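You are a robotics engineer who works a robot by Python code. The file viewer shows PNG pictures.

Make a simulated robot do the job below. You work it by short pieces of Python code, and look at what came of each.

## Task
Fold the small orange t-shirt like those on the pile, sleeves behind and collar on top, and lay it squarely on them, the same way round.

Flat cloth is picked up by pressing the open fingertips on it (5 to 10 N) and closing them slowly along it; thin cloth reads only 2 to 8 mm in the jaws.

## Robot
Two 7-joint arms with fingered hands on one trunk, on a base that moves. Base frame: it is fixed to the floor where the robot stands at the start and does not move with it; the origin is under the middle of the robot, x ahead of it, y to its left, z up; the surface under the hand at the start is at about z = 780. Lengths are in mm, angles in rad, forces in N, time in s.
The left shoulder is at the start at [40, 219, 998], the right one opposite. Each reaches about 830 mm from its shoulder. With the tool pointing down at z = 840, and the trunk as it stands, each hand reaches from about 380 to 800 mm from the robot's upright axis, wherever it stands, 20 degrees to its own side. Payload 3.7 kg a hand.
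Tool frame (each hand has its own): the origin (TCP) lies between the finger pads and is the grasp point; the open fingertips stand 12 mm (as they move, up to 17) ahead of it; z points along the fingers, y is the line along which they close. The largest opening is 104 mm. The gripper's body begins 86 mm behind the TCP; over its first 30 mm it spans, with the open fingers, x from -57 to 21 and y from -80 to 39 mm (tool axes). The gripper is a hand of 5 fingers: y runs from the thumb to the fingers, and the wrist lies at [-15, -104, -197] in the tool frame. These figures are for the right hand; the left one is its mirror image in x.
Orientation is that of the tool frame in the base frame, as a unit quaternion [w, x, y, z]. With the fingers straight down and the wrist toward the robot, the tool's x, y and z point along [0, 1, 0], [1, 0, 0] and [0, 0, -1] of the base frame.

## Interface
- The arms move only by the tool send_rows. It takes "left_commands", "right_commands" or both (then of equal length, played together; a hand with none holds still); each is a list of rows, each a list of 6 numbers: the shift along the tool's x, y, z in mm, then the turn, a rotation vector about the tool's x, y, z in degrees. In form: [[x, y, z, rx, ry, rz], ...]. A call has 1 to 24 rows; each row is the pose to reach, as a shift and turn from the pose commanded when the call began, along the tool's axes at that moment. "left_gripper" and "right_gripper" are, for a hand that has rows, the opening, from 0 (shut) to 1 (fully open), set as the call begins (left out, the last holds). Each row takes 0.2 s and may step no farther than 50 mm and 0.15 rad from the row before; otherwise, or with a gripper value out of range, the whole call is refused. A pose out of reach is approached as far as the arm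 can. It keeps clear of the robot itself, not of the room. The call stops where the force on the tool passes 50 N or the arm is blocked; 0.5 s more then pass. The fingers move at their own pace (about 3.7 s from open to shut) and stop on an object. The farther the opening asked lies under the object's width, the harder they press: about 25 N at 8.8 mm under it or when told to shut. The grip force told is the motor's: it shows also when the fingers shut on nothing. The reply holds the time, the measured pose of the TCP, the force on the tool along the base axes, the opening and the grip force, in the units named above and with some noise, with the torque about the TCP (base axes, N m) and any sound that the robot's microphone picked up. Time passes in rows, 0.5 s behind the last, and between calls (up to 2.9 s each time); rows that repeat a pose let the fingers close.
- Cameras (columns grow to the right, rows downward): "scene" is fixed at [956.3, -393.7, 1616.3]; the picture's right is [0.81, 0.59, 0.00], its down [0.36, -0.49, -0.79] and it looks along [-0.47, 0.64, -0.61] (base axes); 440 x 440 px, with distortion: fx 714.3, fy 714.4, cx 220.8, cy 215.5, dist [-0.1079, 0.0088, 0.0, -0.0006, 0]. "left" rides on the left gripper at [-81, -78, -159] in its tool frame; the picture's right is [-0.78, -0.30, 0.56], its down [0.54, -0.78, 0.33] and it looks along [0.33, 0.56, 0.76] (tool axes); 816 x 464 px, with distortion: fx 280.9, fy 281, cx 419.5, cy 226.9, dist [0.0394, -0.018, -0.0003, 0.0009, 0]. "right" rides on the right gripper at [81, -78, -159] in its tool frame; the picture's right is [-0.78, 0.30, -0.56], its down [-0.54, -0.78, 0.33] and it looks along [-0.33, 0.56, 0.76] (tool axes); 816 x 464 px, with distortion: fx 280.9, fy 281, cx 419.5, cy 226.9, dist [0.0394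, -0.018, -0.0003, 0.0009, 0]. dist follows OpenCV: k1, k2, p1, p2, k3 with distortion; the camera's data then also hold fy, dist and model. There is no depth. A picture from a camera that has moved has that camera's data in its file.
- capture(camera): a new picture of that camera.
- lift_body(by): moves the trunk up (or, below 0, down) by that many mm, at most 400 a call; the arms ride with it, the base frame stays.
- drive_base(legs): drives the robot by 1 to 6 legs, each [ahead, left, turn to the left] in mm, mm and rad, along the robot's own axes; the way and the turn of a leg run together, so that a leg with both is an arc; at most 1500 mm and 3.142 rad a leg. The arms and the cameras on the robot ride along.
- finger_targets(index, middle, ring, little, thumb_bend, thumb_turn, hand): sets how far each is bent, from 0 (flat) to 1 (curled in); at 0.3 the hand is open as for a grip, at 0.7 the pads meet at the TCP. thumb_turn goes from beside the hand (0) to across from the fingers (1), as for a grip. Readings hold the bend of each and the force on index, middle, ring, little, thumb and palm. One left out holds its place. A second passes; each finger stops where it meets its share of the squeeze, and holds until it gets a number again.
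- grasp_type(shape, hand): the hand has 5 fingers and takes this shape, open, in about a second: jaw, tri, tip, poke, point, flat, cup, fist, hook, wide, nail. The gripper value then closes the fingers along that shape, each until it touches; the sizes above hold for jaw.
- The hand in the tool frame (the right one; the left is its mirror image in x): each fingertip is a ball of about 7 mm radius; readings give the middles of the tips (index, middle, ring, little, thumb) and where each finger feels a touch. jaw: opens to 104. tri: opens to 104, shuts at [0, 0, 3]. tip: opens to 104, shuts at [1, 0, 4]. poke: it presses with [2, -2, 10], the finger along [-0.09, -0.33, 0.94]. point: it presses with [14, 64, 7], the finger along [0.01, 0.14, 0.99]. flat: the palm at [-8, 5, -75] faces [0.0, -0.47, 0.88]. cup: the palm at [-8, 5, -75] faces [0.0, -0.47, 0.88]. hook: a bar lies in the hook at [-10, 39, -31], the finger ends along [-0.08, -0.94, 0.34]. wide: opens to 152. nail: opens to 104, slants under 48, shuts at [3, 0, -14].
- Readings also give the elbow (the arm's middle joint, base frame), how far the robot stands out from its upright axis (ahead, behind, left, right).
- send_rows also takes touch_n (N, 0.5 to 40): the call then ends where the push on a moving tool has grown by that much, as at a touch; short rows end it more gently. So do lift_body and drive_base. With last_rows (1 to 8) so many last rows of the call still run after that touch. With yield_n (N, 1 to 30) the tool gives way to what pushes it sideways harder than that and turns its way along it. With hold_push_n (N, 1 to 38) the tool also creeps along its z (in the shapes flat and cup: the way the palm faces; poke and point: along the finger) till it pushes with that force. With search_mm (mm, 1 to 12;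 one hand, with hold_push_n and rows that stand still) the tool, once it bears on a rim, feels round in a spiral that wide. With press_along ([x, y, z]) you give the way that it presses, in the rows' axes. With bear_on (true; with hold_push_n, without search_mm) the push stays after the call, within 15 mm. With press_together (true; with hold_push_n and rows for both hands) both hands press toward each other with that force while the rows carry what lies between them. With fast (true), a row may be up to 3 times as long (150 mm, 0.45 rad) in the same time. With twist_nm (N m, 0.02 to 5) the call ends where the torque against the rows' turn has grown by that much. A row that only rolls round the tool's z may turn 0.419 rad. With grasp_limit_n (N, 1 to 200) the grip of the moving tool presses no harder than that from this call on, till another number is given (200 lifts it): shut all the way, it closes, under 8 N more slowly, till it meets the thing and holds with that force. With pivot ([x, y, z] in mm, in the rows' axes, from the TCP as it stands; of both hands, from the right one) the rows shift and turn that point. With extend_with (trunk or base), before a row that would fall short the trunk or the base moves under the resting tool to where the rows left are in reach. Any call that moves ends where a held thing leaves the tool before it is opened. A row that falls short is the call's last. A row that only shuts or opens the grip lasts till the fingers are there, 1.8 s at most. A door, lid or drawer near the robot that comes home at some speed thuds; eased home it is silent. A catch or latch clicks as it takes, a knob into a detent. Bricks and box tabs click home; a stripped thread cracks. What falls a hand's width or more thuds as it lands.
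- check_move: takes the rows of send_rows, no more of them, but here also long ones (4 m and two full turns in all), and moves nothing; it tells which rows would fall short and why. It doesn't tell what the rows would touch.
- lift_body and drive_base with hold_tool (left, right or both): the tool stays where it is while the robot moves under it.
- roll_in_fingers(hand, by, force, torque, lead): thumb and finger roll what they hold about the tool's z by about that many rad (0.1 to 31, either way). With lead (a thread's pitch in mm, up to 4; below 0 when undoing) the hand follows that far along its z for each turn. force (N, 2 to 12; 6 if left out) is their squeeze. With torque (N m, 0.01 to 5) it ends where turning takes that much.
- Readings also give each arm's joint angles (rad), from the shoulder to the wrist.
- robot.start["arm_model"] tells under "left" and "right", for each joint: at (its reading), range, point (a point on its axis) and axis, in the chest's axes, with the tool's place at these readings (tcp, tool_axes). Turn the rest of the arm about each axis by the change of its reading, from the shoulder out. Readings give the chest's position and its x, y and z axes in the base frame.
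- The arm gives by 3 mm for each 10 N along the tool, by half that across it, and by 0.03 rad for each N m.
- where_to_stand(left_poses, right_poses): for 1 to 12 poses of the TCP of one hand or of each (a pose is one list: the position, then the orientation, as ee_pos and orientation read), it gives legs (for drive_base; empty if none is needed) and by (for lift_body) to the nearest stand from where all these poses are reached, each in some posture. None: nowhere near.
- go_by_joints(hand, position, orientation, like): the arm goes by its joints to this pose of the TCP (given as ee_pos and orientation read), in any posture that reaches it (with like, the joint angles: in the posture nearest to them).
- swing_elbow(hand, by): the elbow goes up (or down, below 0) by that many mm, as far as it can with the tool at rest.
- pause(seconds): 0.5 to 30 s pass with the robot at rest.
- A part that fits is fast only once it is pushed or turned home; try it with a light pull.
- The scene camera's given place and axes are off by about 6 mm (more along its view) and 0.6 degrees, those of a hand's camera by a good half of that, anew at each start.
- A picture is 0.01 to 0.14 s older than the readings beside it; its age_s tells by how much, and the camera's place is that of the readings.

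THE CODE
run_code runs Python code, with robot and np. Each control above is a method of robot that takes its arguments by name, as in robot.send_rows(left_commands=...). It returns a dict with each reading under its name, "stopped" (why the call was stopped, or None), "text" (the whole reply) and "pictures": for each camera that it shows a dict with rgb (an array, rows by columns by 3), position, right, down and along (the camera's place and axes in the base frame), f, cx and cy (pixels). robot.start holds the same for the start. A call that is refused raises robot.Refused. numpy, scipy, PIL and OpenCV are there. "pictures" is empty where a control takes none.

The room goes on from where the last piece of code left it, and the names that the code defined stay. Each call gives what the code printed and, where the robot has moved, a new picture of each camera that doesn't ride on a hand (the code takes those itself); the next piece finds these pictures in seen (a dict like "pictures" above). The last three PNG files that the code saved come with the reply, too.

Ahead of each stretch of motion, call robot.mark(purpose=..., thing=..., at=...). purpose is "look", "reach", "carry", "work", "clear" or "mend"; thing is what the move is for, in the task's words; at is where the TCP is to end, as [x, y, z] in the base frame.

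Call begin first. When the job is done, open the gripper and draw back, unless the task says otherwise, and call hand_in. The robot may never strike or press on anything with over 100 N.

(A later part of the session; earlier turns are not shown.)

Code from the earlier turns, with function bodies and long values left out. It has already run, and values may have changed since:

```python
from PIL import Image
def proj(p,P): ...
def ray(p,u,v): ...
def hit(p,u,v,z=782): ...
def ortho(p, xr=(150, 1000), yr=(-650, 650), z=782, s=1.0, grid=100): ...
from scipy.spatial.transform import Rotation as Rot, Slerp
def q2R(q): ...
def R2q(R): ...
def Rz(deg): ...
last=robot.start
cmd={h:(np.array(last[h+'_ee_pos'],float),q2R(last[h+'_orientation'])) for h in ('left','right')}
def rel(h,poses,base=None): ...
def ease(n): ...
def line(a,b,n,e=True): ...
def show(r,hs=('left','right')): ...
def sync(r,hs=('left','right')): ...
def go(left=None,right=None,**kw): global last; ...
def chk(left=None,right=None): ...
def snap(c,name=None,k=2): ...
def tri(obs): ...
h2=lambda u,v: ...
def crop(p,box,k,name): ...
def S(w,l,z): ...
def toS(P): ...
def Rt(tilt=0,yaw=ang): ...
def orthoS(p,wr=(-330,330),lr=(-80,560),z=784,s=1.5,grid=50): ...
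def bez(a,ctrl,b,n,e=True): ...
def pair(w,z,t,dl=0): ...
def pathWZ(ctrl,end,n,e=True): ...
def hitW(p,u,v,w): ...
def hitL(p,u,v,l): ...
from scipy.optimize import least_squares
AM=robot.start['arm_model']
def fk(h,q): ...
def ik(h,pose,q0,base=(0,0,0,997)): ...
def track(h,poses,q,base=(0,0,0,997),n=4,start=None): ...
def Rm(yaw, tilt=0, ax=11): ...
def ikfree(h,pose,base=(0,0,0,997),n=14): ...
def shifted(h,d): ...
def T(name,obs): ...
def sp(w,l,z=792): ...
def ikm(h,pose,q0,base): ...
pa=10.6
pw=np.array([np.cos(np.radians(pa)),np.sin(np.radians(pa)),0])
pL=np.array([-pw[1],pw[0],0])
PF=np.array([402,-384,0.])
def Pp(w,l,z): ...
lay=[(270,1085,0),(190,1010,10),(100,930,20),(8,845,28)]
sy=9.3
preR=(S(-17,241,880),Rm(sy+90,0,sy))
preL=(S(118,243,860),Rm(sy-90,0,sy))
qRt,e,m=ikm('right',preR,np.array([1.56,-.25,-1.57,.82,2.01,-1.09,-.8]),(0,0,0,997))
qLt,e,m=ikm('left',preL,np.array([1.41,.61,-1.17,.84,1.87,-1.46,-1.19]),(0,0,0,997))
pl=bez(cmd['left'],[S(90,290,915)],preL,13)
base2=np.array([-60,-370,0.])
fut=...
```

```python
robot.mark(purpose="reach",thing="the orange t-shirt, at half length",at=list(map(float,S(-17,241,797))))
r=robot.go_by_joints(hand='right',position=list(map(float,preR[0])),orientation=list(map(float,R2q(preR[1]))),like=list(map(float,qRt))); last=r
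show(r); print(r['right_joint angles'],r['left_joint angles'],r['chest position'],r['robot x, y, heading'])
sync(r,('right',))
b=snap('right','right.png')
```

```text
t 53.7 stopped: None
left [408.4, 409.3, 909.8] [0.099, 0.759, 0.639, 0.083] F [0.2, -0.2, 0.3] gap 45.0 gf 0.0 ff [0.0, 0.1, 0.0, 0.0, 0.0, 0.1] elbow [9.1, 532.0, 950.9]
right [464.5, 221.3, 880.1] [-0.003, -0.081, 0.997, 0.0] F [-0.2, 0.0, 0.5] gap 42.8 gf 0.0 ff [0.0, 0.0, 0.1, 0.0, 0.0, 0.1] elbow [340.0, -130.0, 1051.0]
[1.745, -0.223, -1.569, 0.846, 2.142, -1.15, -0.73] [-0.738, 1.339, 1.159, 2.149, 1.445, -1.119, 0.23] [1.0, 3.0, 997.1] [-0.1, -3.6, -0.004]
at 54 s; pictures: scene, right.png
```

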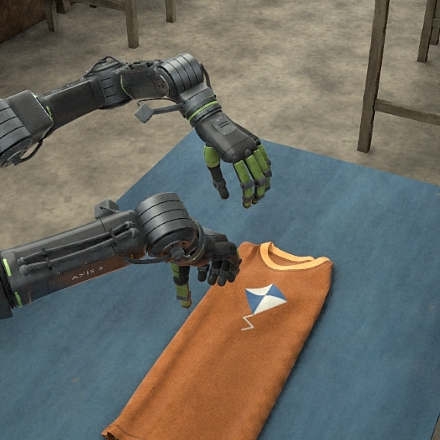

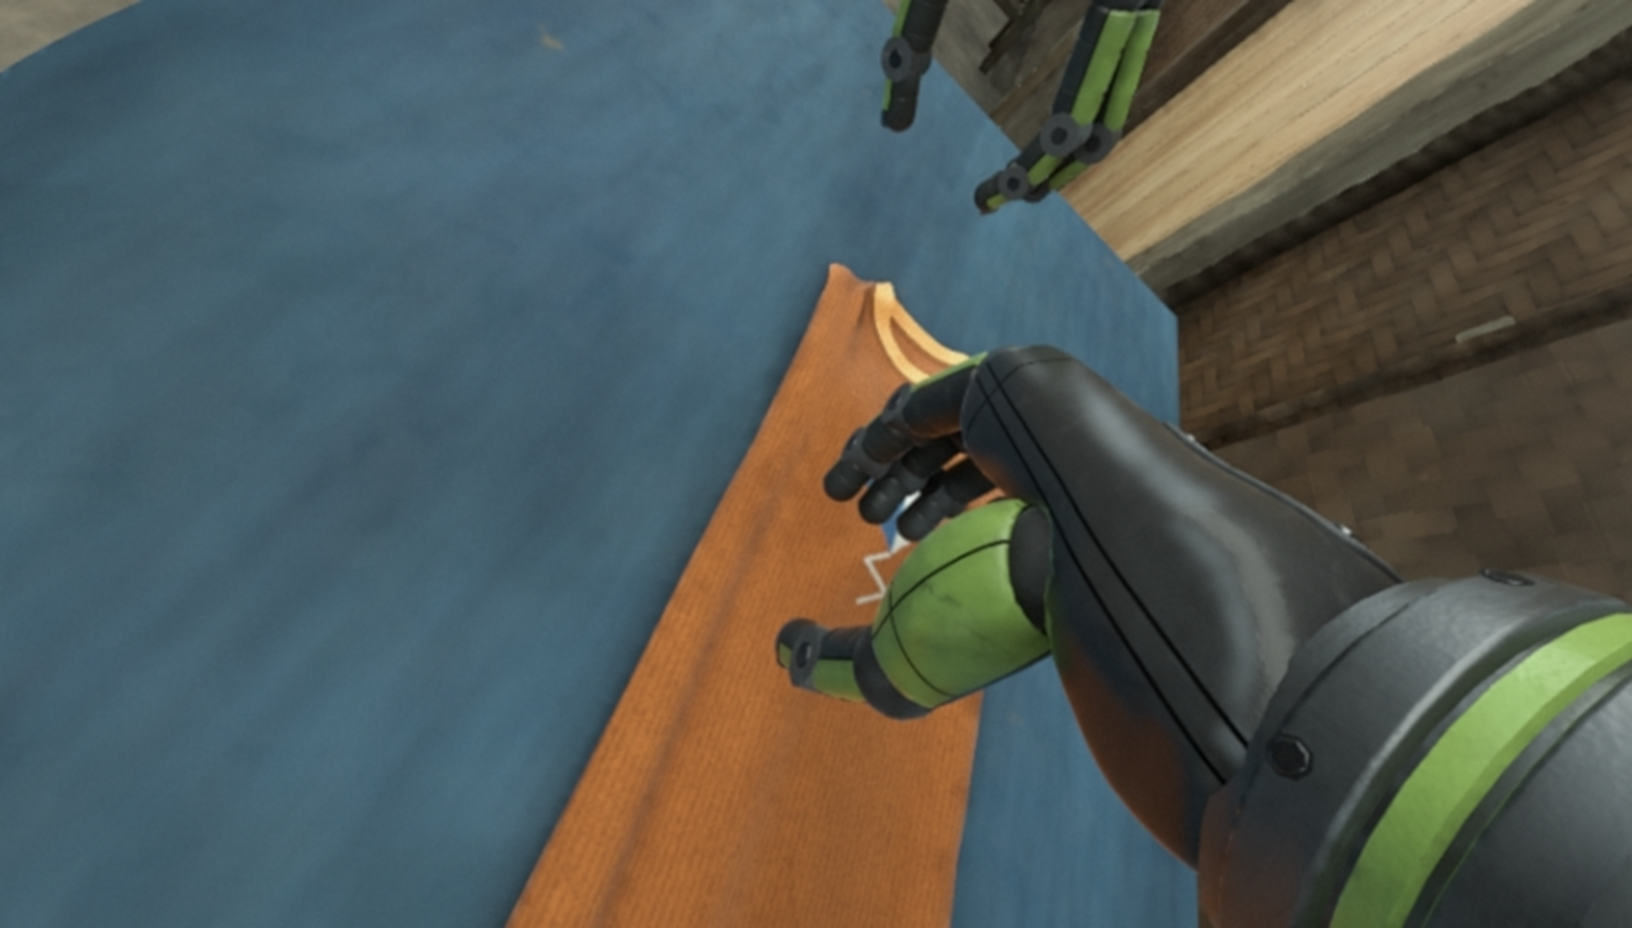

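```python
sync(r)
preL=(S(120,243,828),Rm(sy-90,0,sy)); preR=(S(-17,241,828),Rm(sy+90,0,sy))
pl=bez(cmd['left'],[S(110,420,915),S(125,270,890)],preL,15); pr=line(cmd['right'],preR,15)
t=chk(left=pl,right=pr); print(t)
if t.startswith('every'):
    r=go(left=pl,right=pr); show(r); print(r['right_joint angles'],r['left_joint angles'])
    a=snap('left','left.png'); b=snap('right','right.png')
    A=orthoS(b,wr=(-80,180),lr=(140,340),s=3,grid=20,z=790); B=orthoS(a,wr=(-80,180),lr=(140,340),s=3,grid=20,z=790)
    im=Image.new('RGB',(A.width*2,A.height)); im.paste(A,(0,0)); im.paste(B,(A.width,0)); im.save('a.png')
```

```text
every row is in reach
left fingertips at the last pose, as now bent (base frame): [[598.0, 213.0, 824.0], [615.0, 216.0, 824.0], [631.0, 217.0, 828.0], [646.0, 218.0, 840.0], [594.0, 272.0, 825.0]]
right fingertips at the last pose, as now bent (base frame): [[453.0, 249.0, 824.0], [470.0, 251.0, 824.0], [486.0, 255.0, 828.0], [501.0, 258.0, 840.0], [468.0, 191.0, 825.0]]
t 58.6 stopped: None
left [599.6, 242.4, 828.1] [0.0, 0.997, 0.079, 0.003] F [-0.1, 0.0, 0.1] gap 45.0 gf 0.1 ff [0.0, 0.0, 0.1, 0.0, 0.0, 0.0] elbow [317.0, 361.1, 932.9]
right [464.1, 221.5, 827.8] [0.002, -0.081, 0.997, 0.002] F [0.0, 0.2, 0.7] gap 42.8 gf 0.0 ff [0.0, 0.0, 0.1, 0.0, 0.0, 0.0] elbow [346.2, -135.7, 1021.9]
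[1.651, -0.201, -1.604, 0.915, 2.072, -1.059, -0.726] [1.285, 0.501, -0.648, 0.878, 1.456, -1.712, -1.143]
at 59 s; pictures: scene, left.png, right.png, a.png
```

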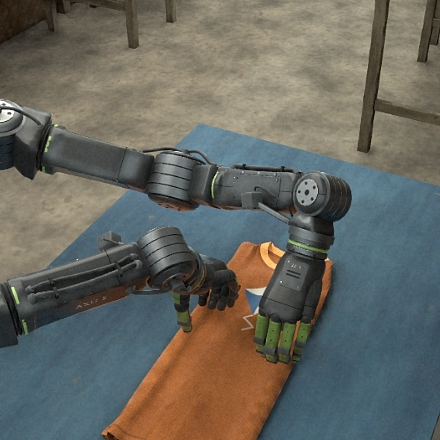

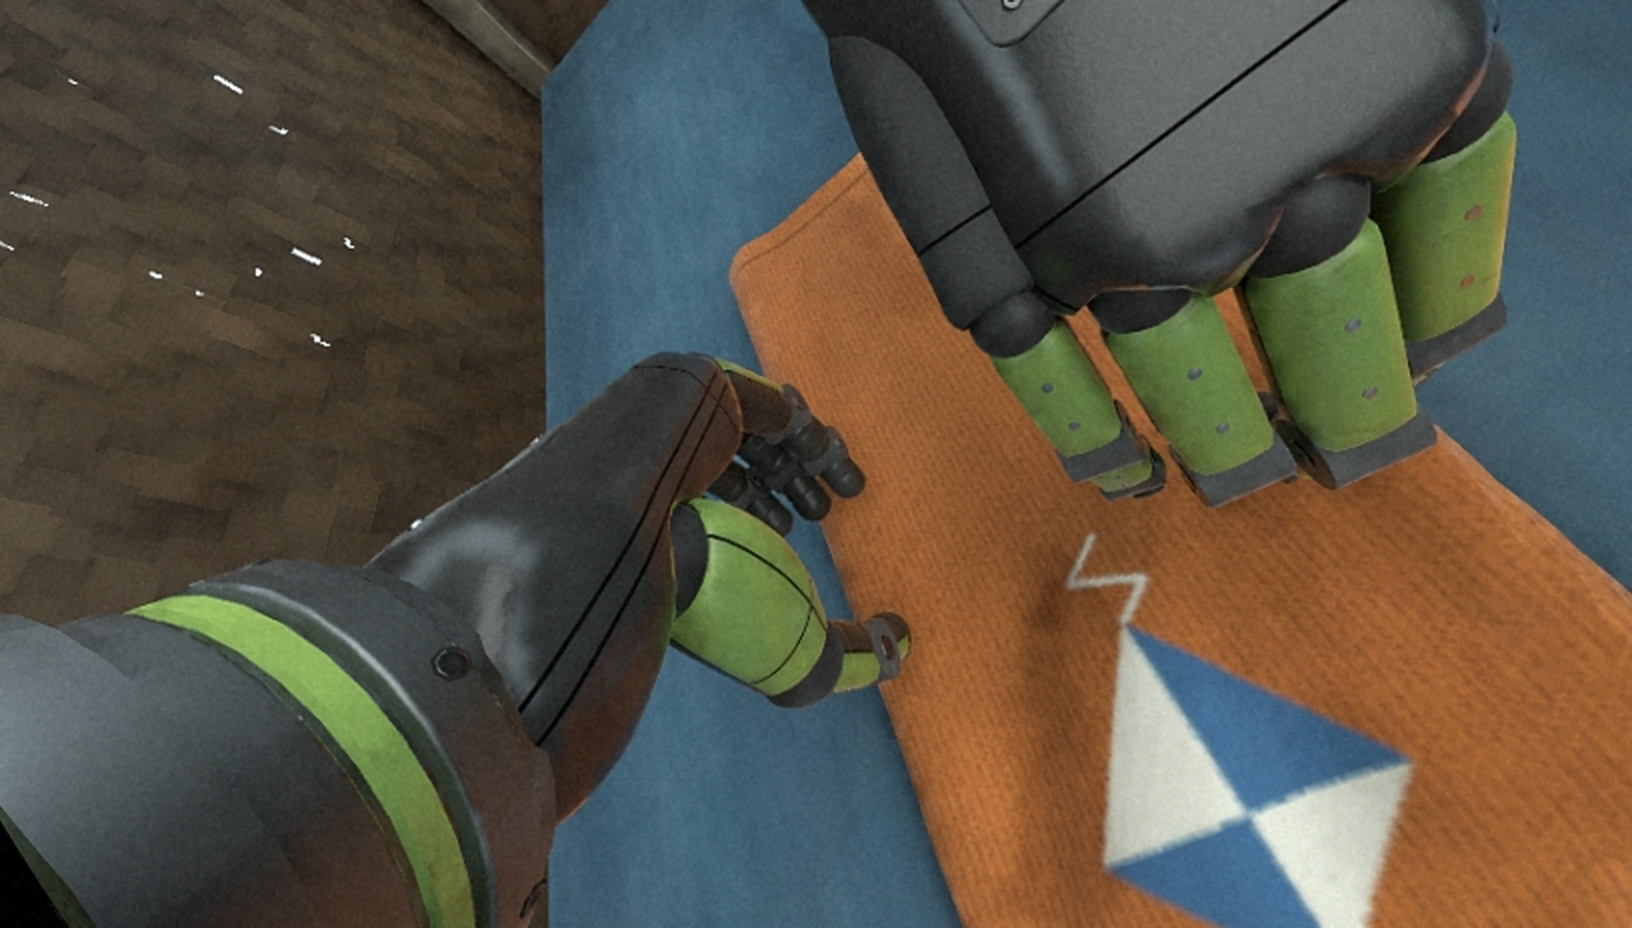

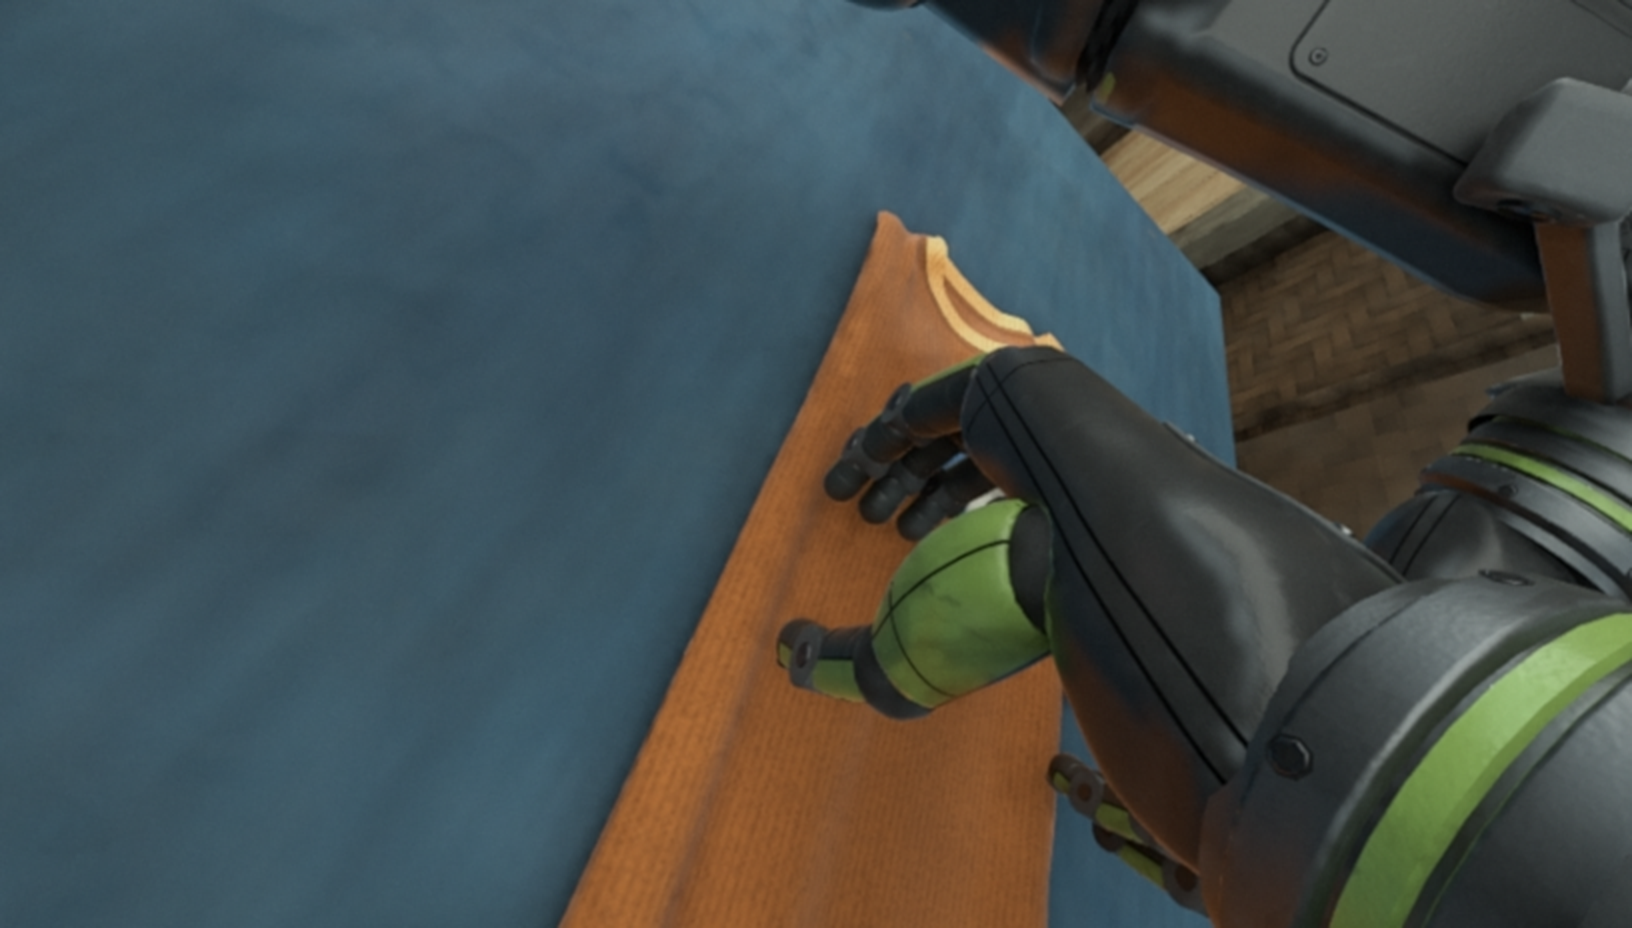

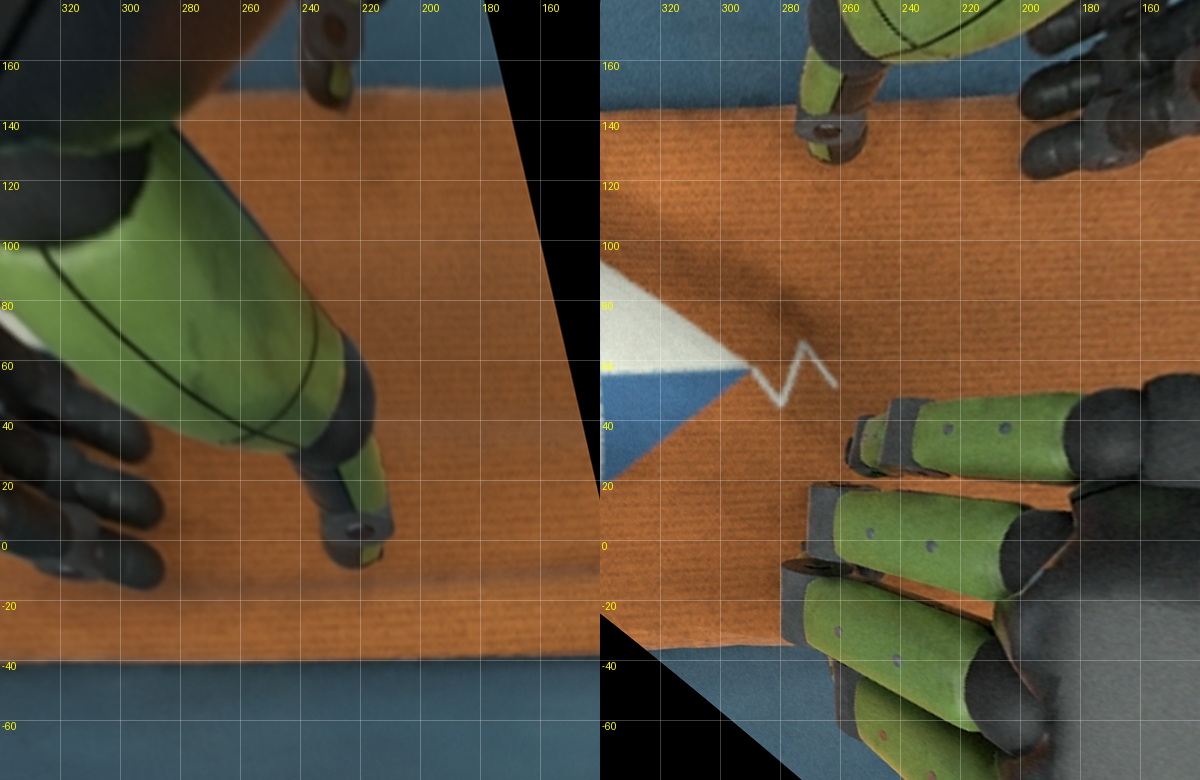

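```python
r=go(left=line(cmd['left'],(S(121,243,803),preL[1]),3),right=line(cmd['right'],(S(-18,241,803),preR[1]),3)); show(r)
robot.mark(purpose="work",thing="pinch the orange t-shirt at half length",at=list(map(float,S(-18,241,797))))
r=go(left=[cmd['left']]*6,right=[cmd['right']]*6,hold_push_n=8); show(r)
if min(r['left_contact_force'][2],r['right_contact_force'][2])>5:
    r=go(left=[cmd['left']]*2,right=[cmd['right']]*2,hold_push_n=8,left_gripper=0,right_gripper=0); show(r)
a=snap('left','left.png'); b=snap('right','right.png'); s=snap('scene'); crop(s,(80,220,360,440),4,'b.png')
```

```text
t 59.8 stopped: None
left [601.0, 242.9, 804.0] [0.001, 0.997, 0.079, 0.003] F [0.1, -0.6, 0.1] gap 44.6 gf 0.1 ff [0.1, 0.0, 0.0, 0.0, 0.0, 0.1] elbow [315.0, 360.0, 921.0]
right [463.2, 221.2, 802.5] [0.001, -0.08, 0.997, 0.002] F [-0.2, -0.1, 0.2] gap 42.8 gf 0.1 ff [0.0, 0.0, 0.0, 0.0, 0.0, 0.0] elbow [347.2, -136.9, 1012.1]
t 61.6 stopped: None
left [600.6, 242.1, 796.7] [0.002, 0.997, 0.079, 0.004] F [-0.1, 0.4, 8.4] gap 41.4 gf 0.1 ff [0.0, 0.0, 0.0, 0.0, 0.0, 0.0] elbow [314.3, 360.0, 917.2]
right [463.3, 221.4, 798.6] [0.004, -0.08, 0.997, 0.002] F [0.5, -0.4, 8.8] gap 41.4 gf 0.0 ff [0.0, 0.0, 0.1, 0.0, 0.1, 0.0] elbow [345.9, -135.9, 1008.9]
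t 64.3 stopped: None
left [601.5, 241.4, 796.5] [0.001, 0.997, 0.079, 0.005] F [1.7, -0.2, 6.9] gap 0.0 gf 24.9 ff [0.0, 0.0, 0.0, 0.0, 0.0, 0.0] elbow [314.0, 359.0, 918.0]
right [463.8, 221.3, 798.7] [0.004, -0.08, 0.997, 0.0] F [0.8, 0.9, 8.7] gap 0.0 gf 24.1 ff [0.1, 0.1, 0.0, 0.0, 0.0, 0.0] elbow [346.0, -135.1, 1010.0]
at 65 s; pictures: scene, left.png, right.png, b.png
```

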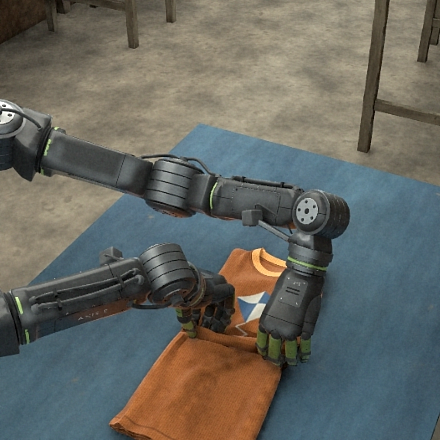

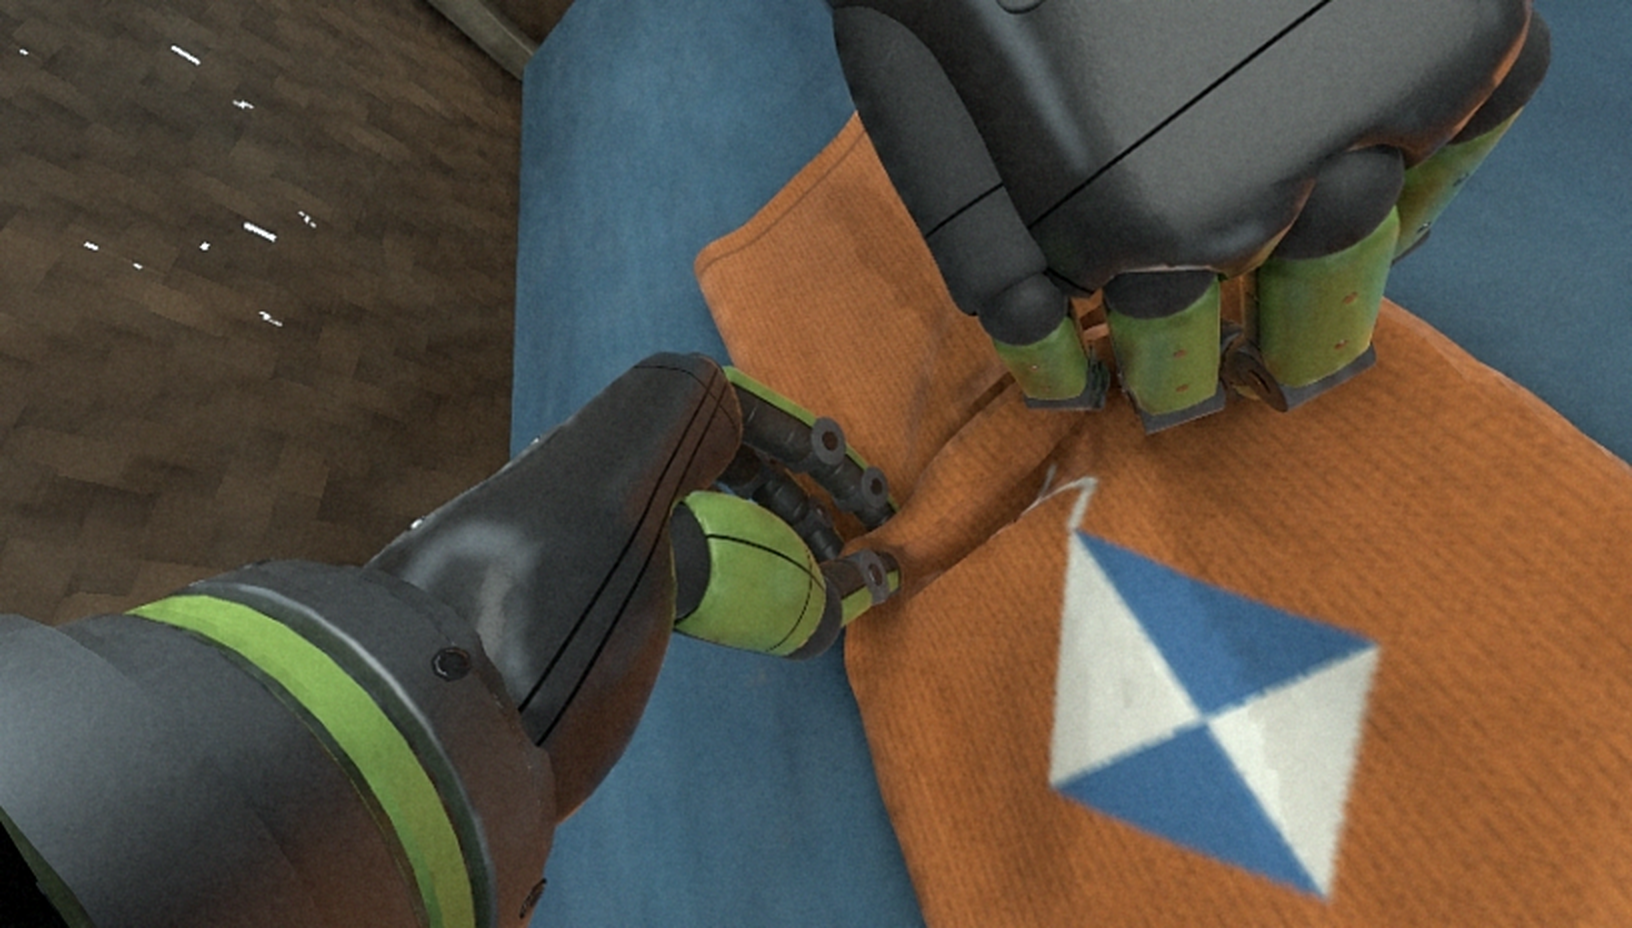

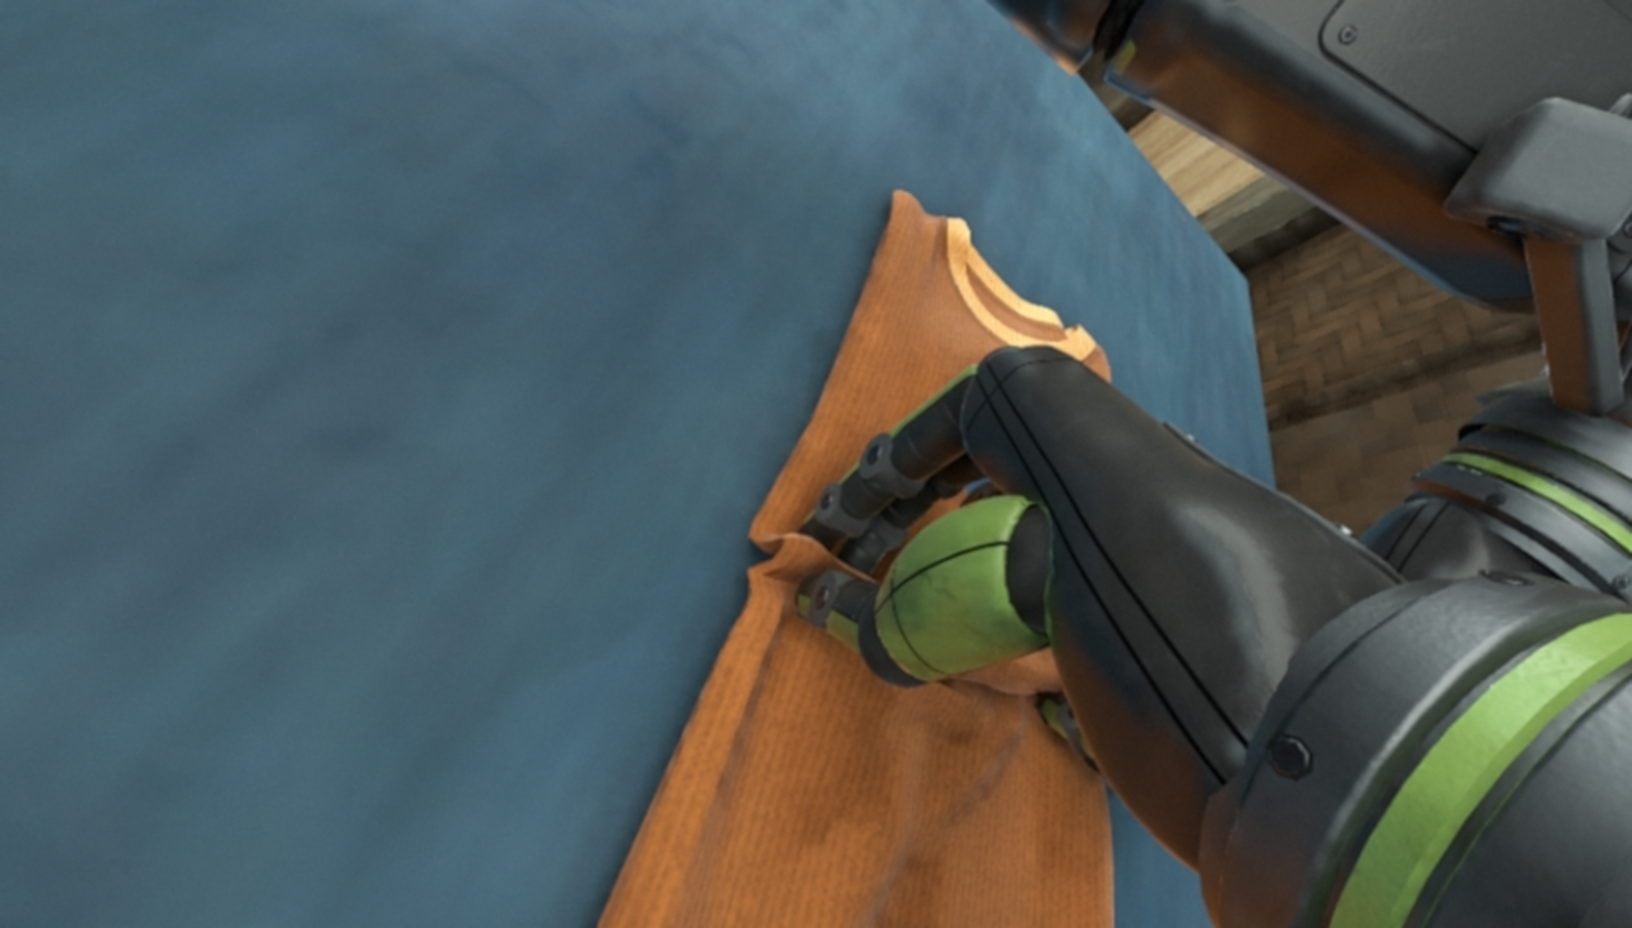

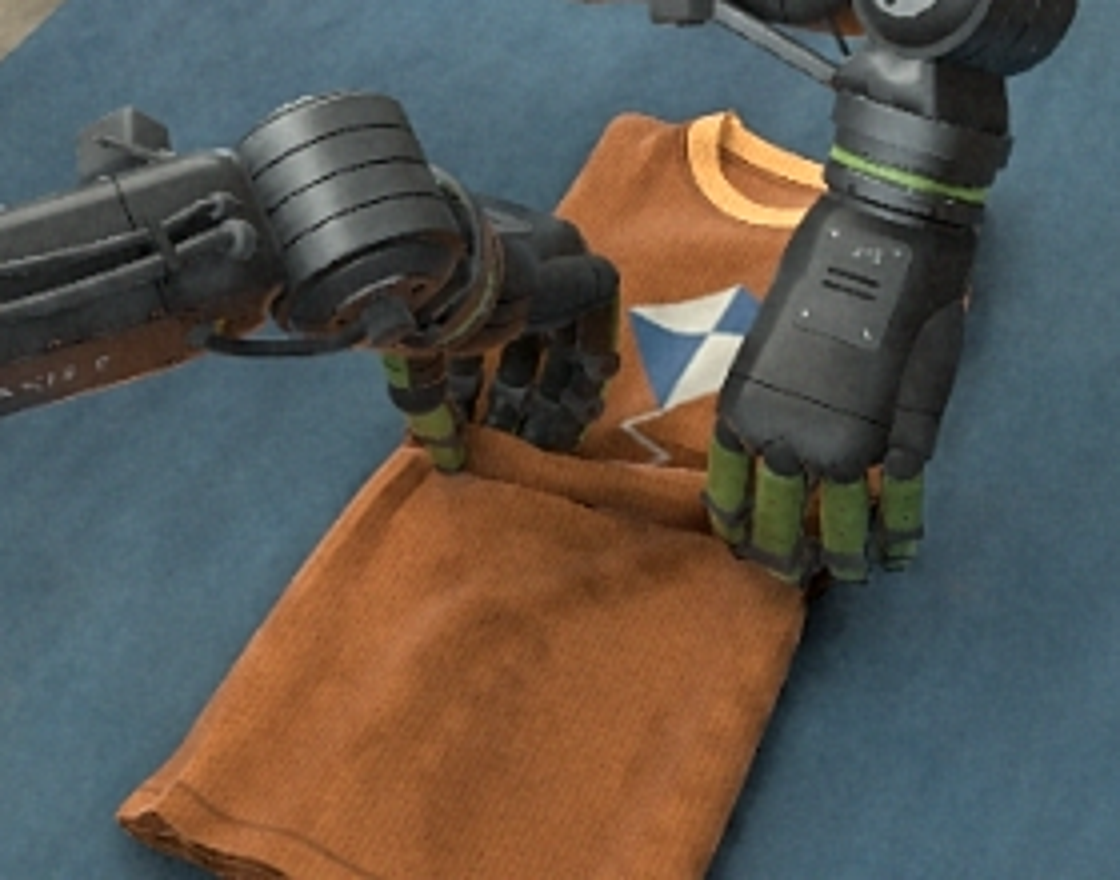

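```python
robot.mark(purpose="carry",thing="the orange t-shirt, halved, to the pile",at=list(map(float,Pp(-70,8,845))))
pl=line(cmd['left'],(S(121.5,241,885),preL[1]),7); pr=line(cmd['right'],(S(-18.5,241,885),preR[1]),7)
print(chk(left=pl,right=pr))
r=go(left=pl,right=pr); show(r); print(r['right_joint angles'],r['left_joint angles'])
a=snap('left','left.png'); b=snap('right','right.png'); s=snap('scene'); crop(s,(80,220,360,440),4,'b.png')
```

```text
every row is in reach
left fingertips at the last pose, as now bent (base frame): [[587.0, 234.0, 877.0], [609.0, 240.0, 877.0], [628.0, 247.0, 881.0], [642.0, 247.0, 892.0], [594.0, 249.0, 878.0]]
right fingertips at the last pose, as now bent (base frame): [[454.0, 224.0, 877.0], [471.0, 226.0, 877.0], [489.0, 226.0, 880.0], [503.0, 229.0, 893.0], [464.0, 207.0, 878.0]]
t 66.7 stopped: None
left [600.4, 241.6, 880.5] [0.0, 0.997, 0.08, -0.005] F [0.0, 0.0, -0.5] gap 0.0 gf 25.1 ff [0.0, 0.0, 0.0, 0.1, 0.0, 0.1] elbow [327.2, 350.9, 965.8]
right [461.8, 220.6, 880.8] [0.001, -0.082, 0.997, 0.0] F [0.3, 0.2, 0.2] gap 0.0 gf 25.1 ff [0.0, 0.1, 0.0, 0.0, 0.0, 0.0] elbow [340.9, -132.9, 1052.9]
[1.754, -0.211, -1.574, 0.885, 2.136, -1.134, -0.709] [1.405, 0.466, -0.637, 0.799, 1.443, -1.799, -1.112]
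at 67 s; pictures: scene, left.png, right.png, b.png
```

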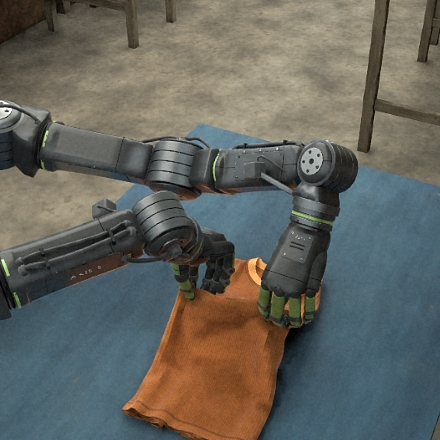

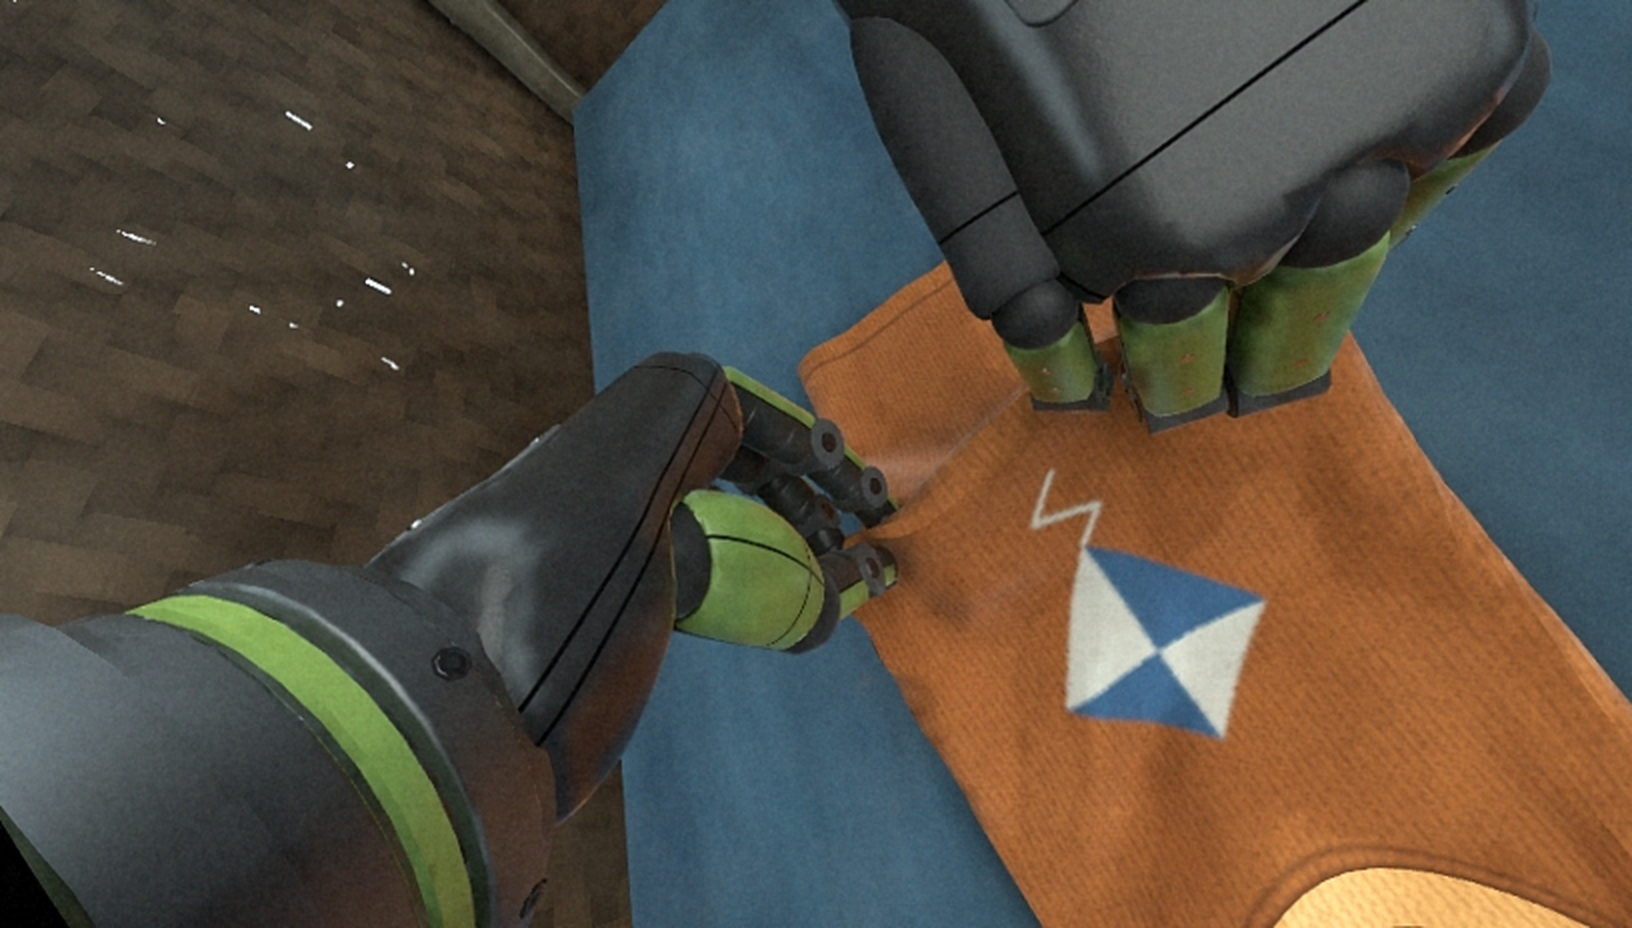

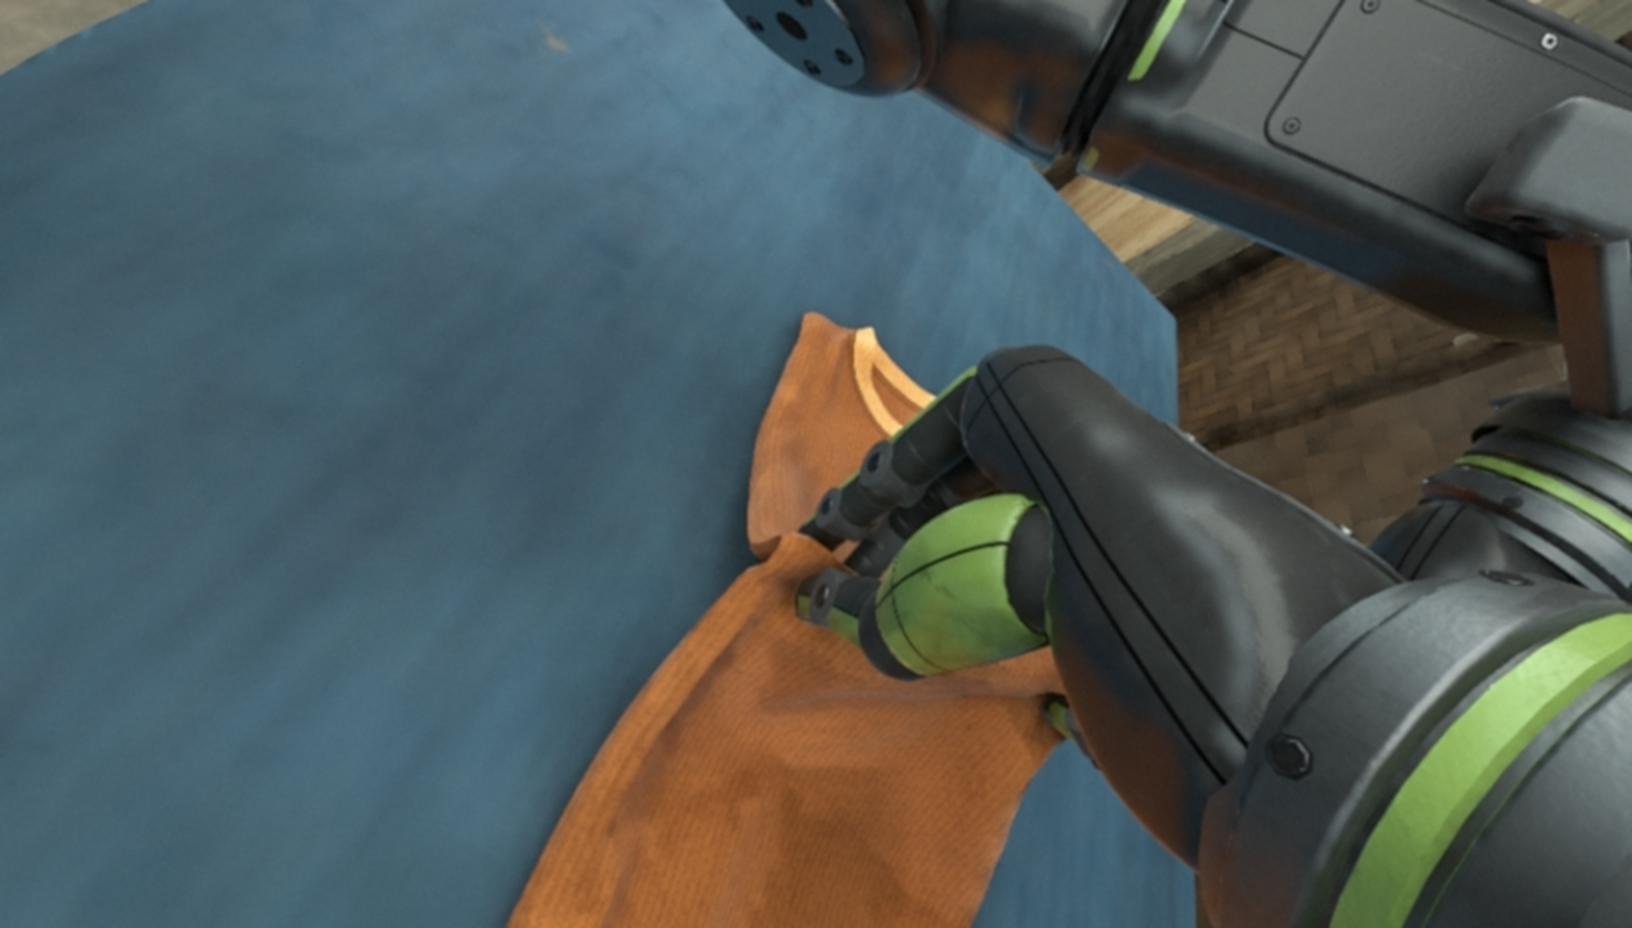

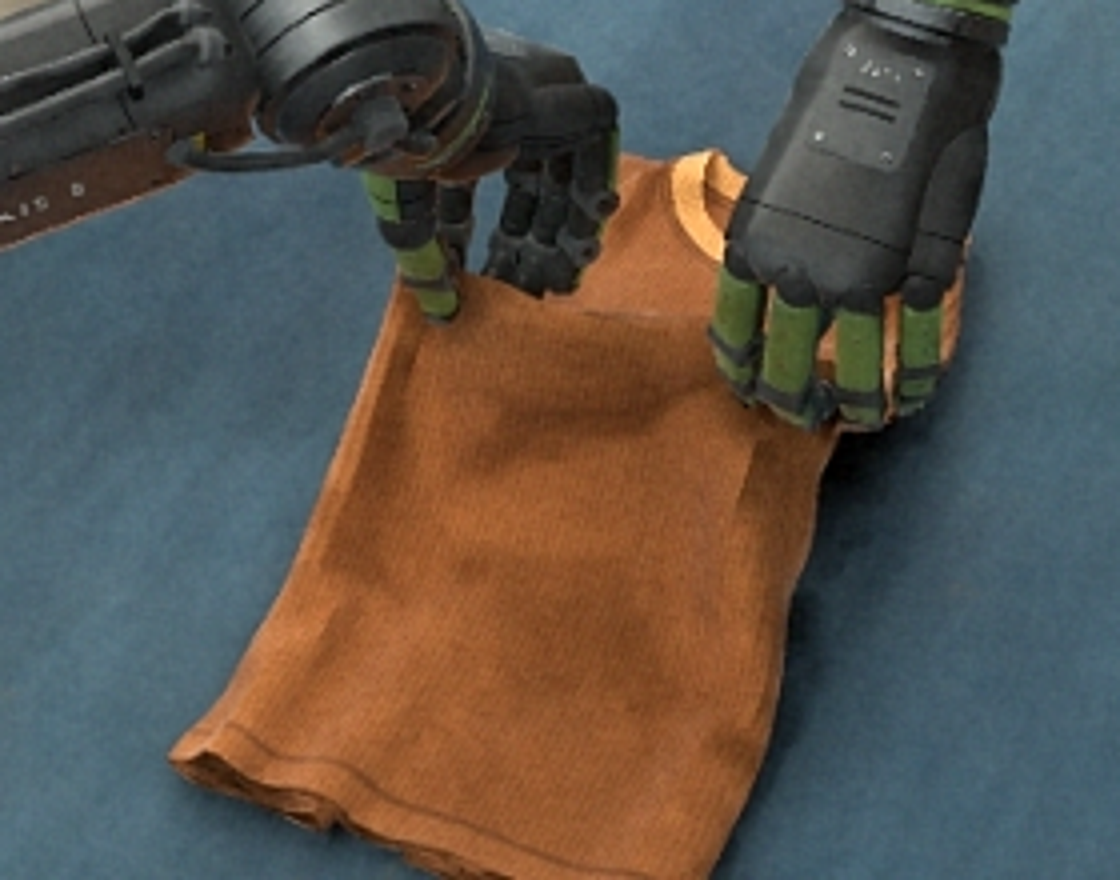

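```python
r=robot.lift_body(by=205); last=r; show(r); sync(r); print(r['chest position'],r['stands out'])
a=snap('left','left.png'); b=snap('right','right.png'); s=snap('scene','scene.png')
```

```text
t 70.4 stopped: None
left [601.6, 242.3, 1084.8] [-0.001, 0.997, 0.08, -0.005] F [-0.2, 0.0, -0.3] gap 0.0 gf 25.1 ff [0.0, 0.0, 0.1, 0.0, 0.0, 0.0] elbow [327.1, 352.9, 1170.9]
right [463.0, 221.5, 1085.2] [-0.001, -0.082, 0.997, -0.001] F [-0.1, 0.5, -0.3] gap 0.0 gf 25.1 ff [0.1, 0.1, 0.0, 0.1, 0.1, 0.1] elbow [341.0, -133.0, 1259.1]
[4.5, 2.6, 1201.7] [670.0, 310.0, 430.0, 280.0]
at 71 s; pictures: scene, left.png, right.png, scene.png
```

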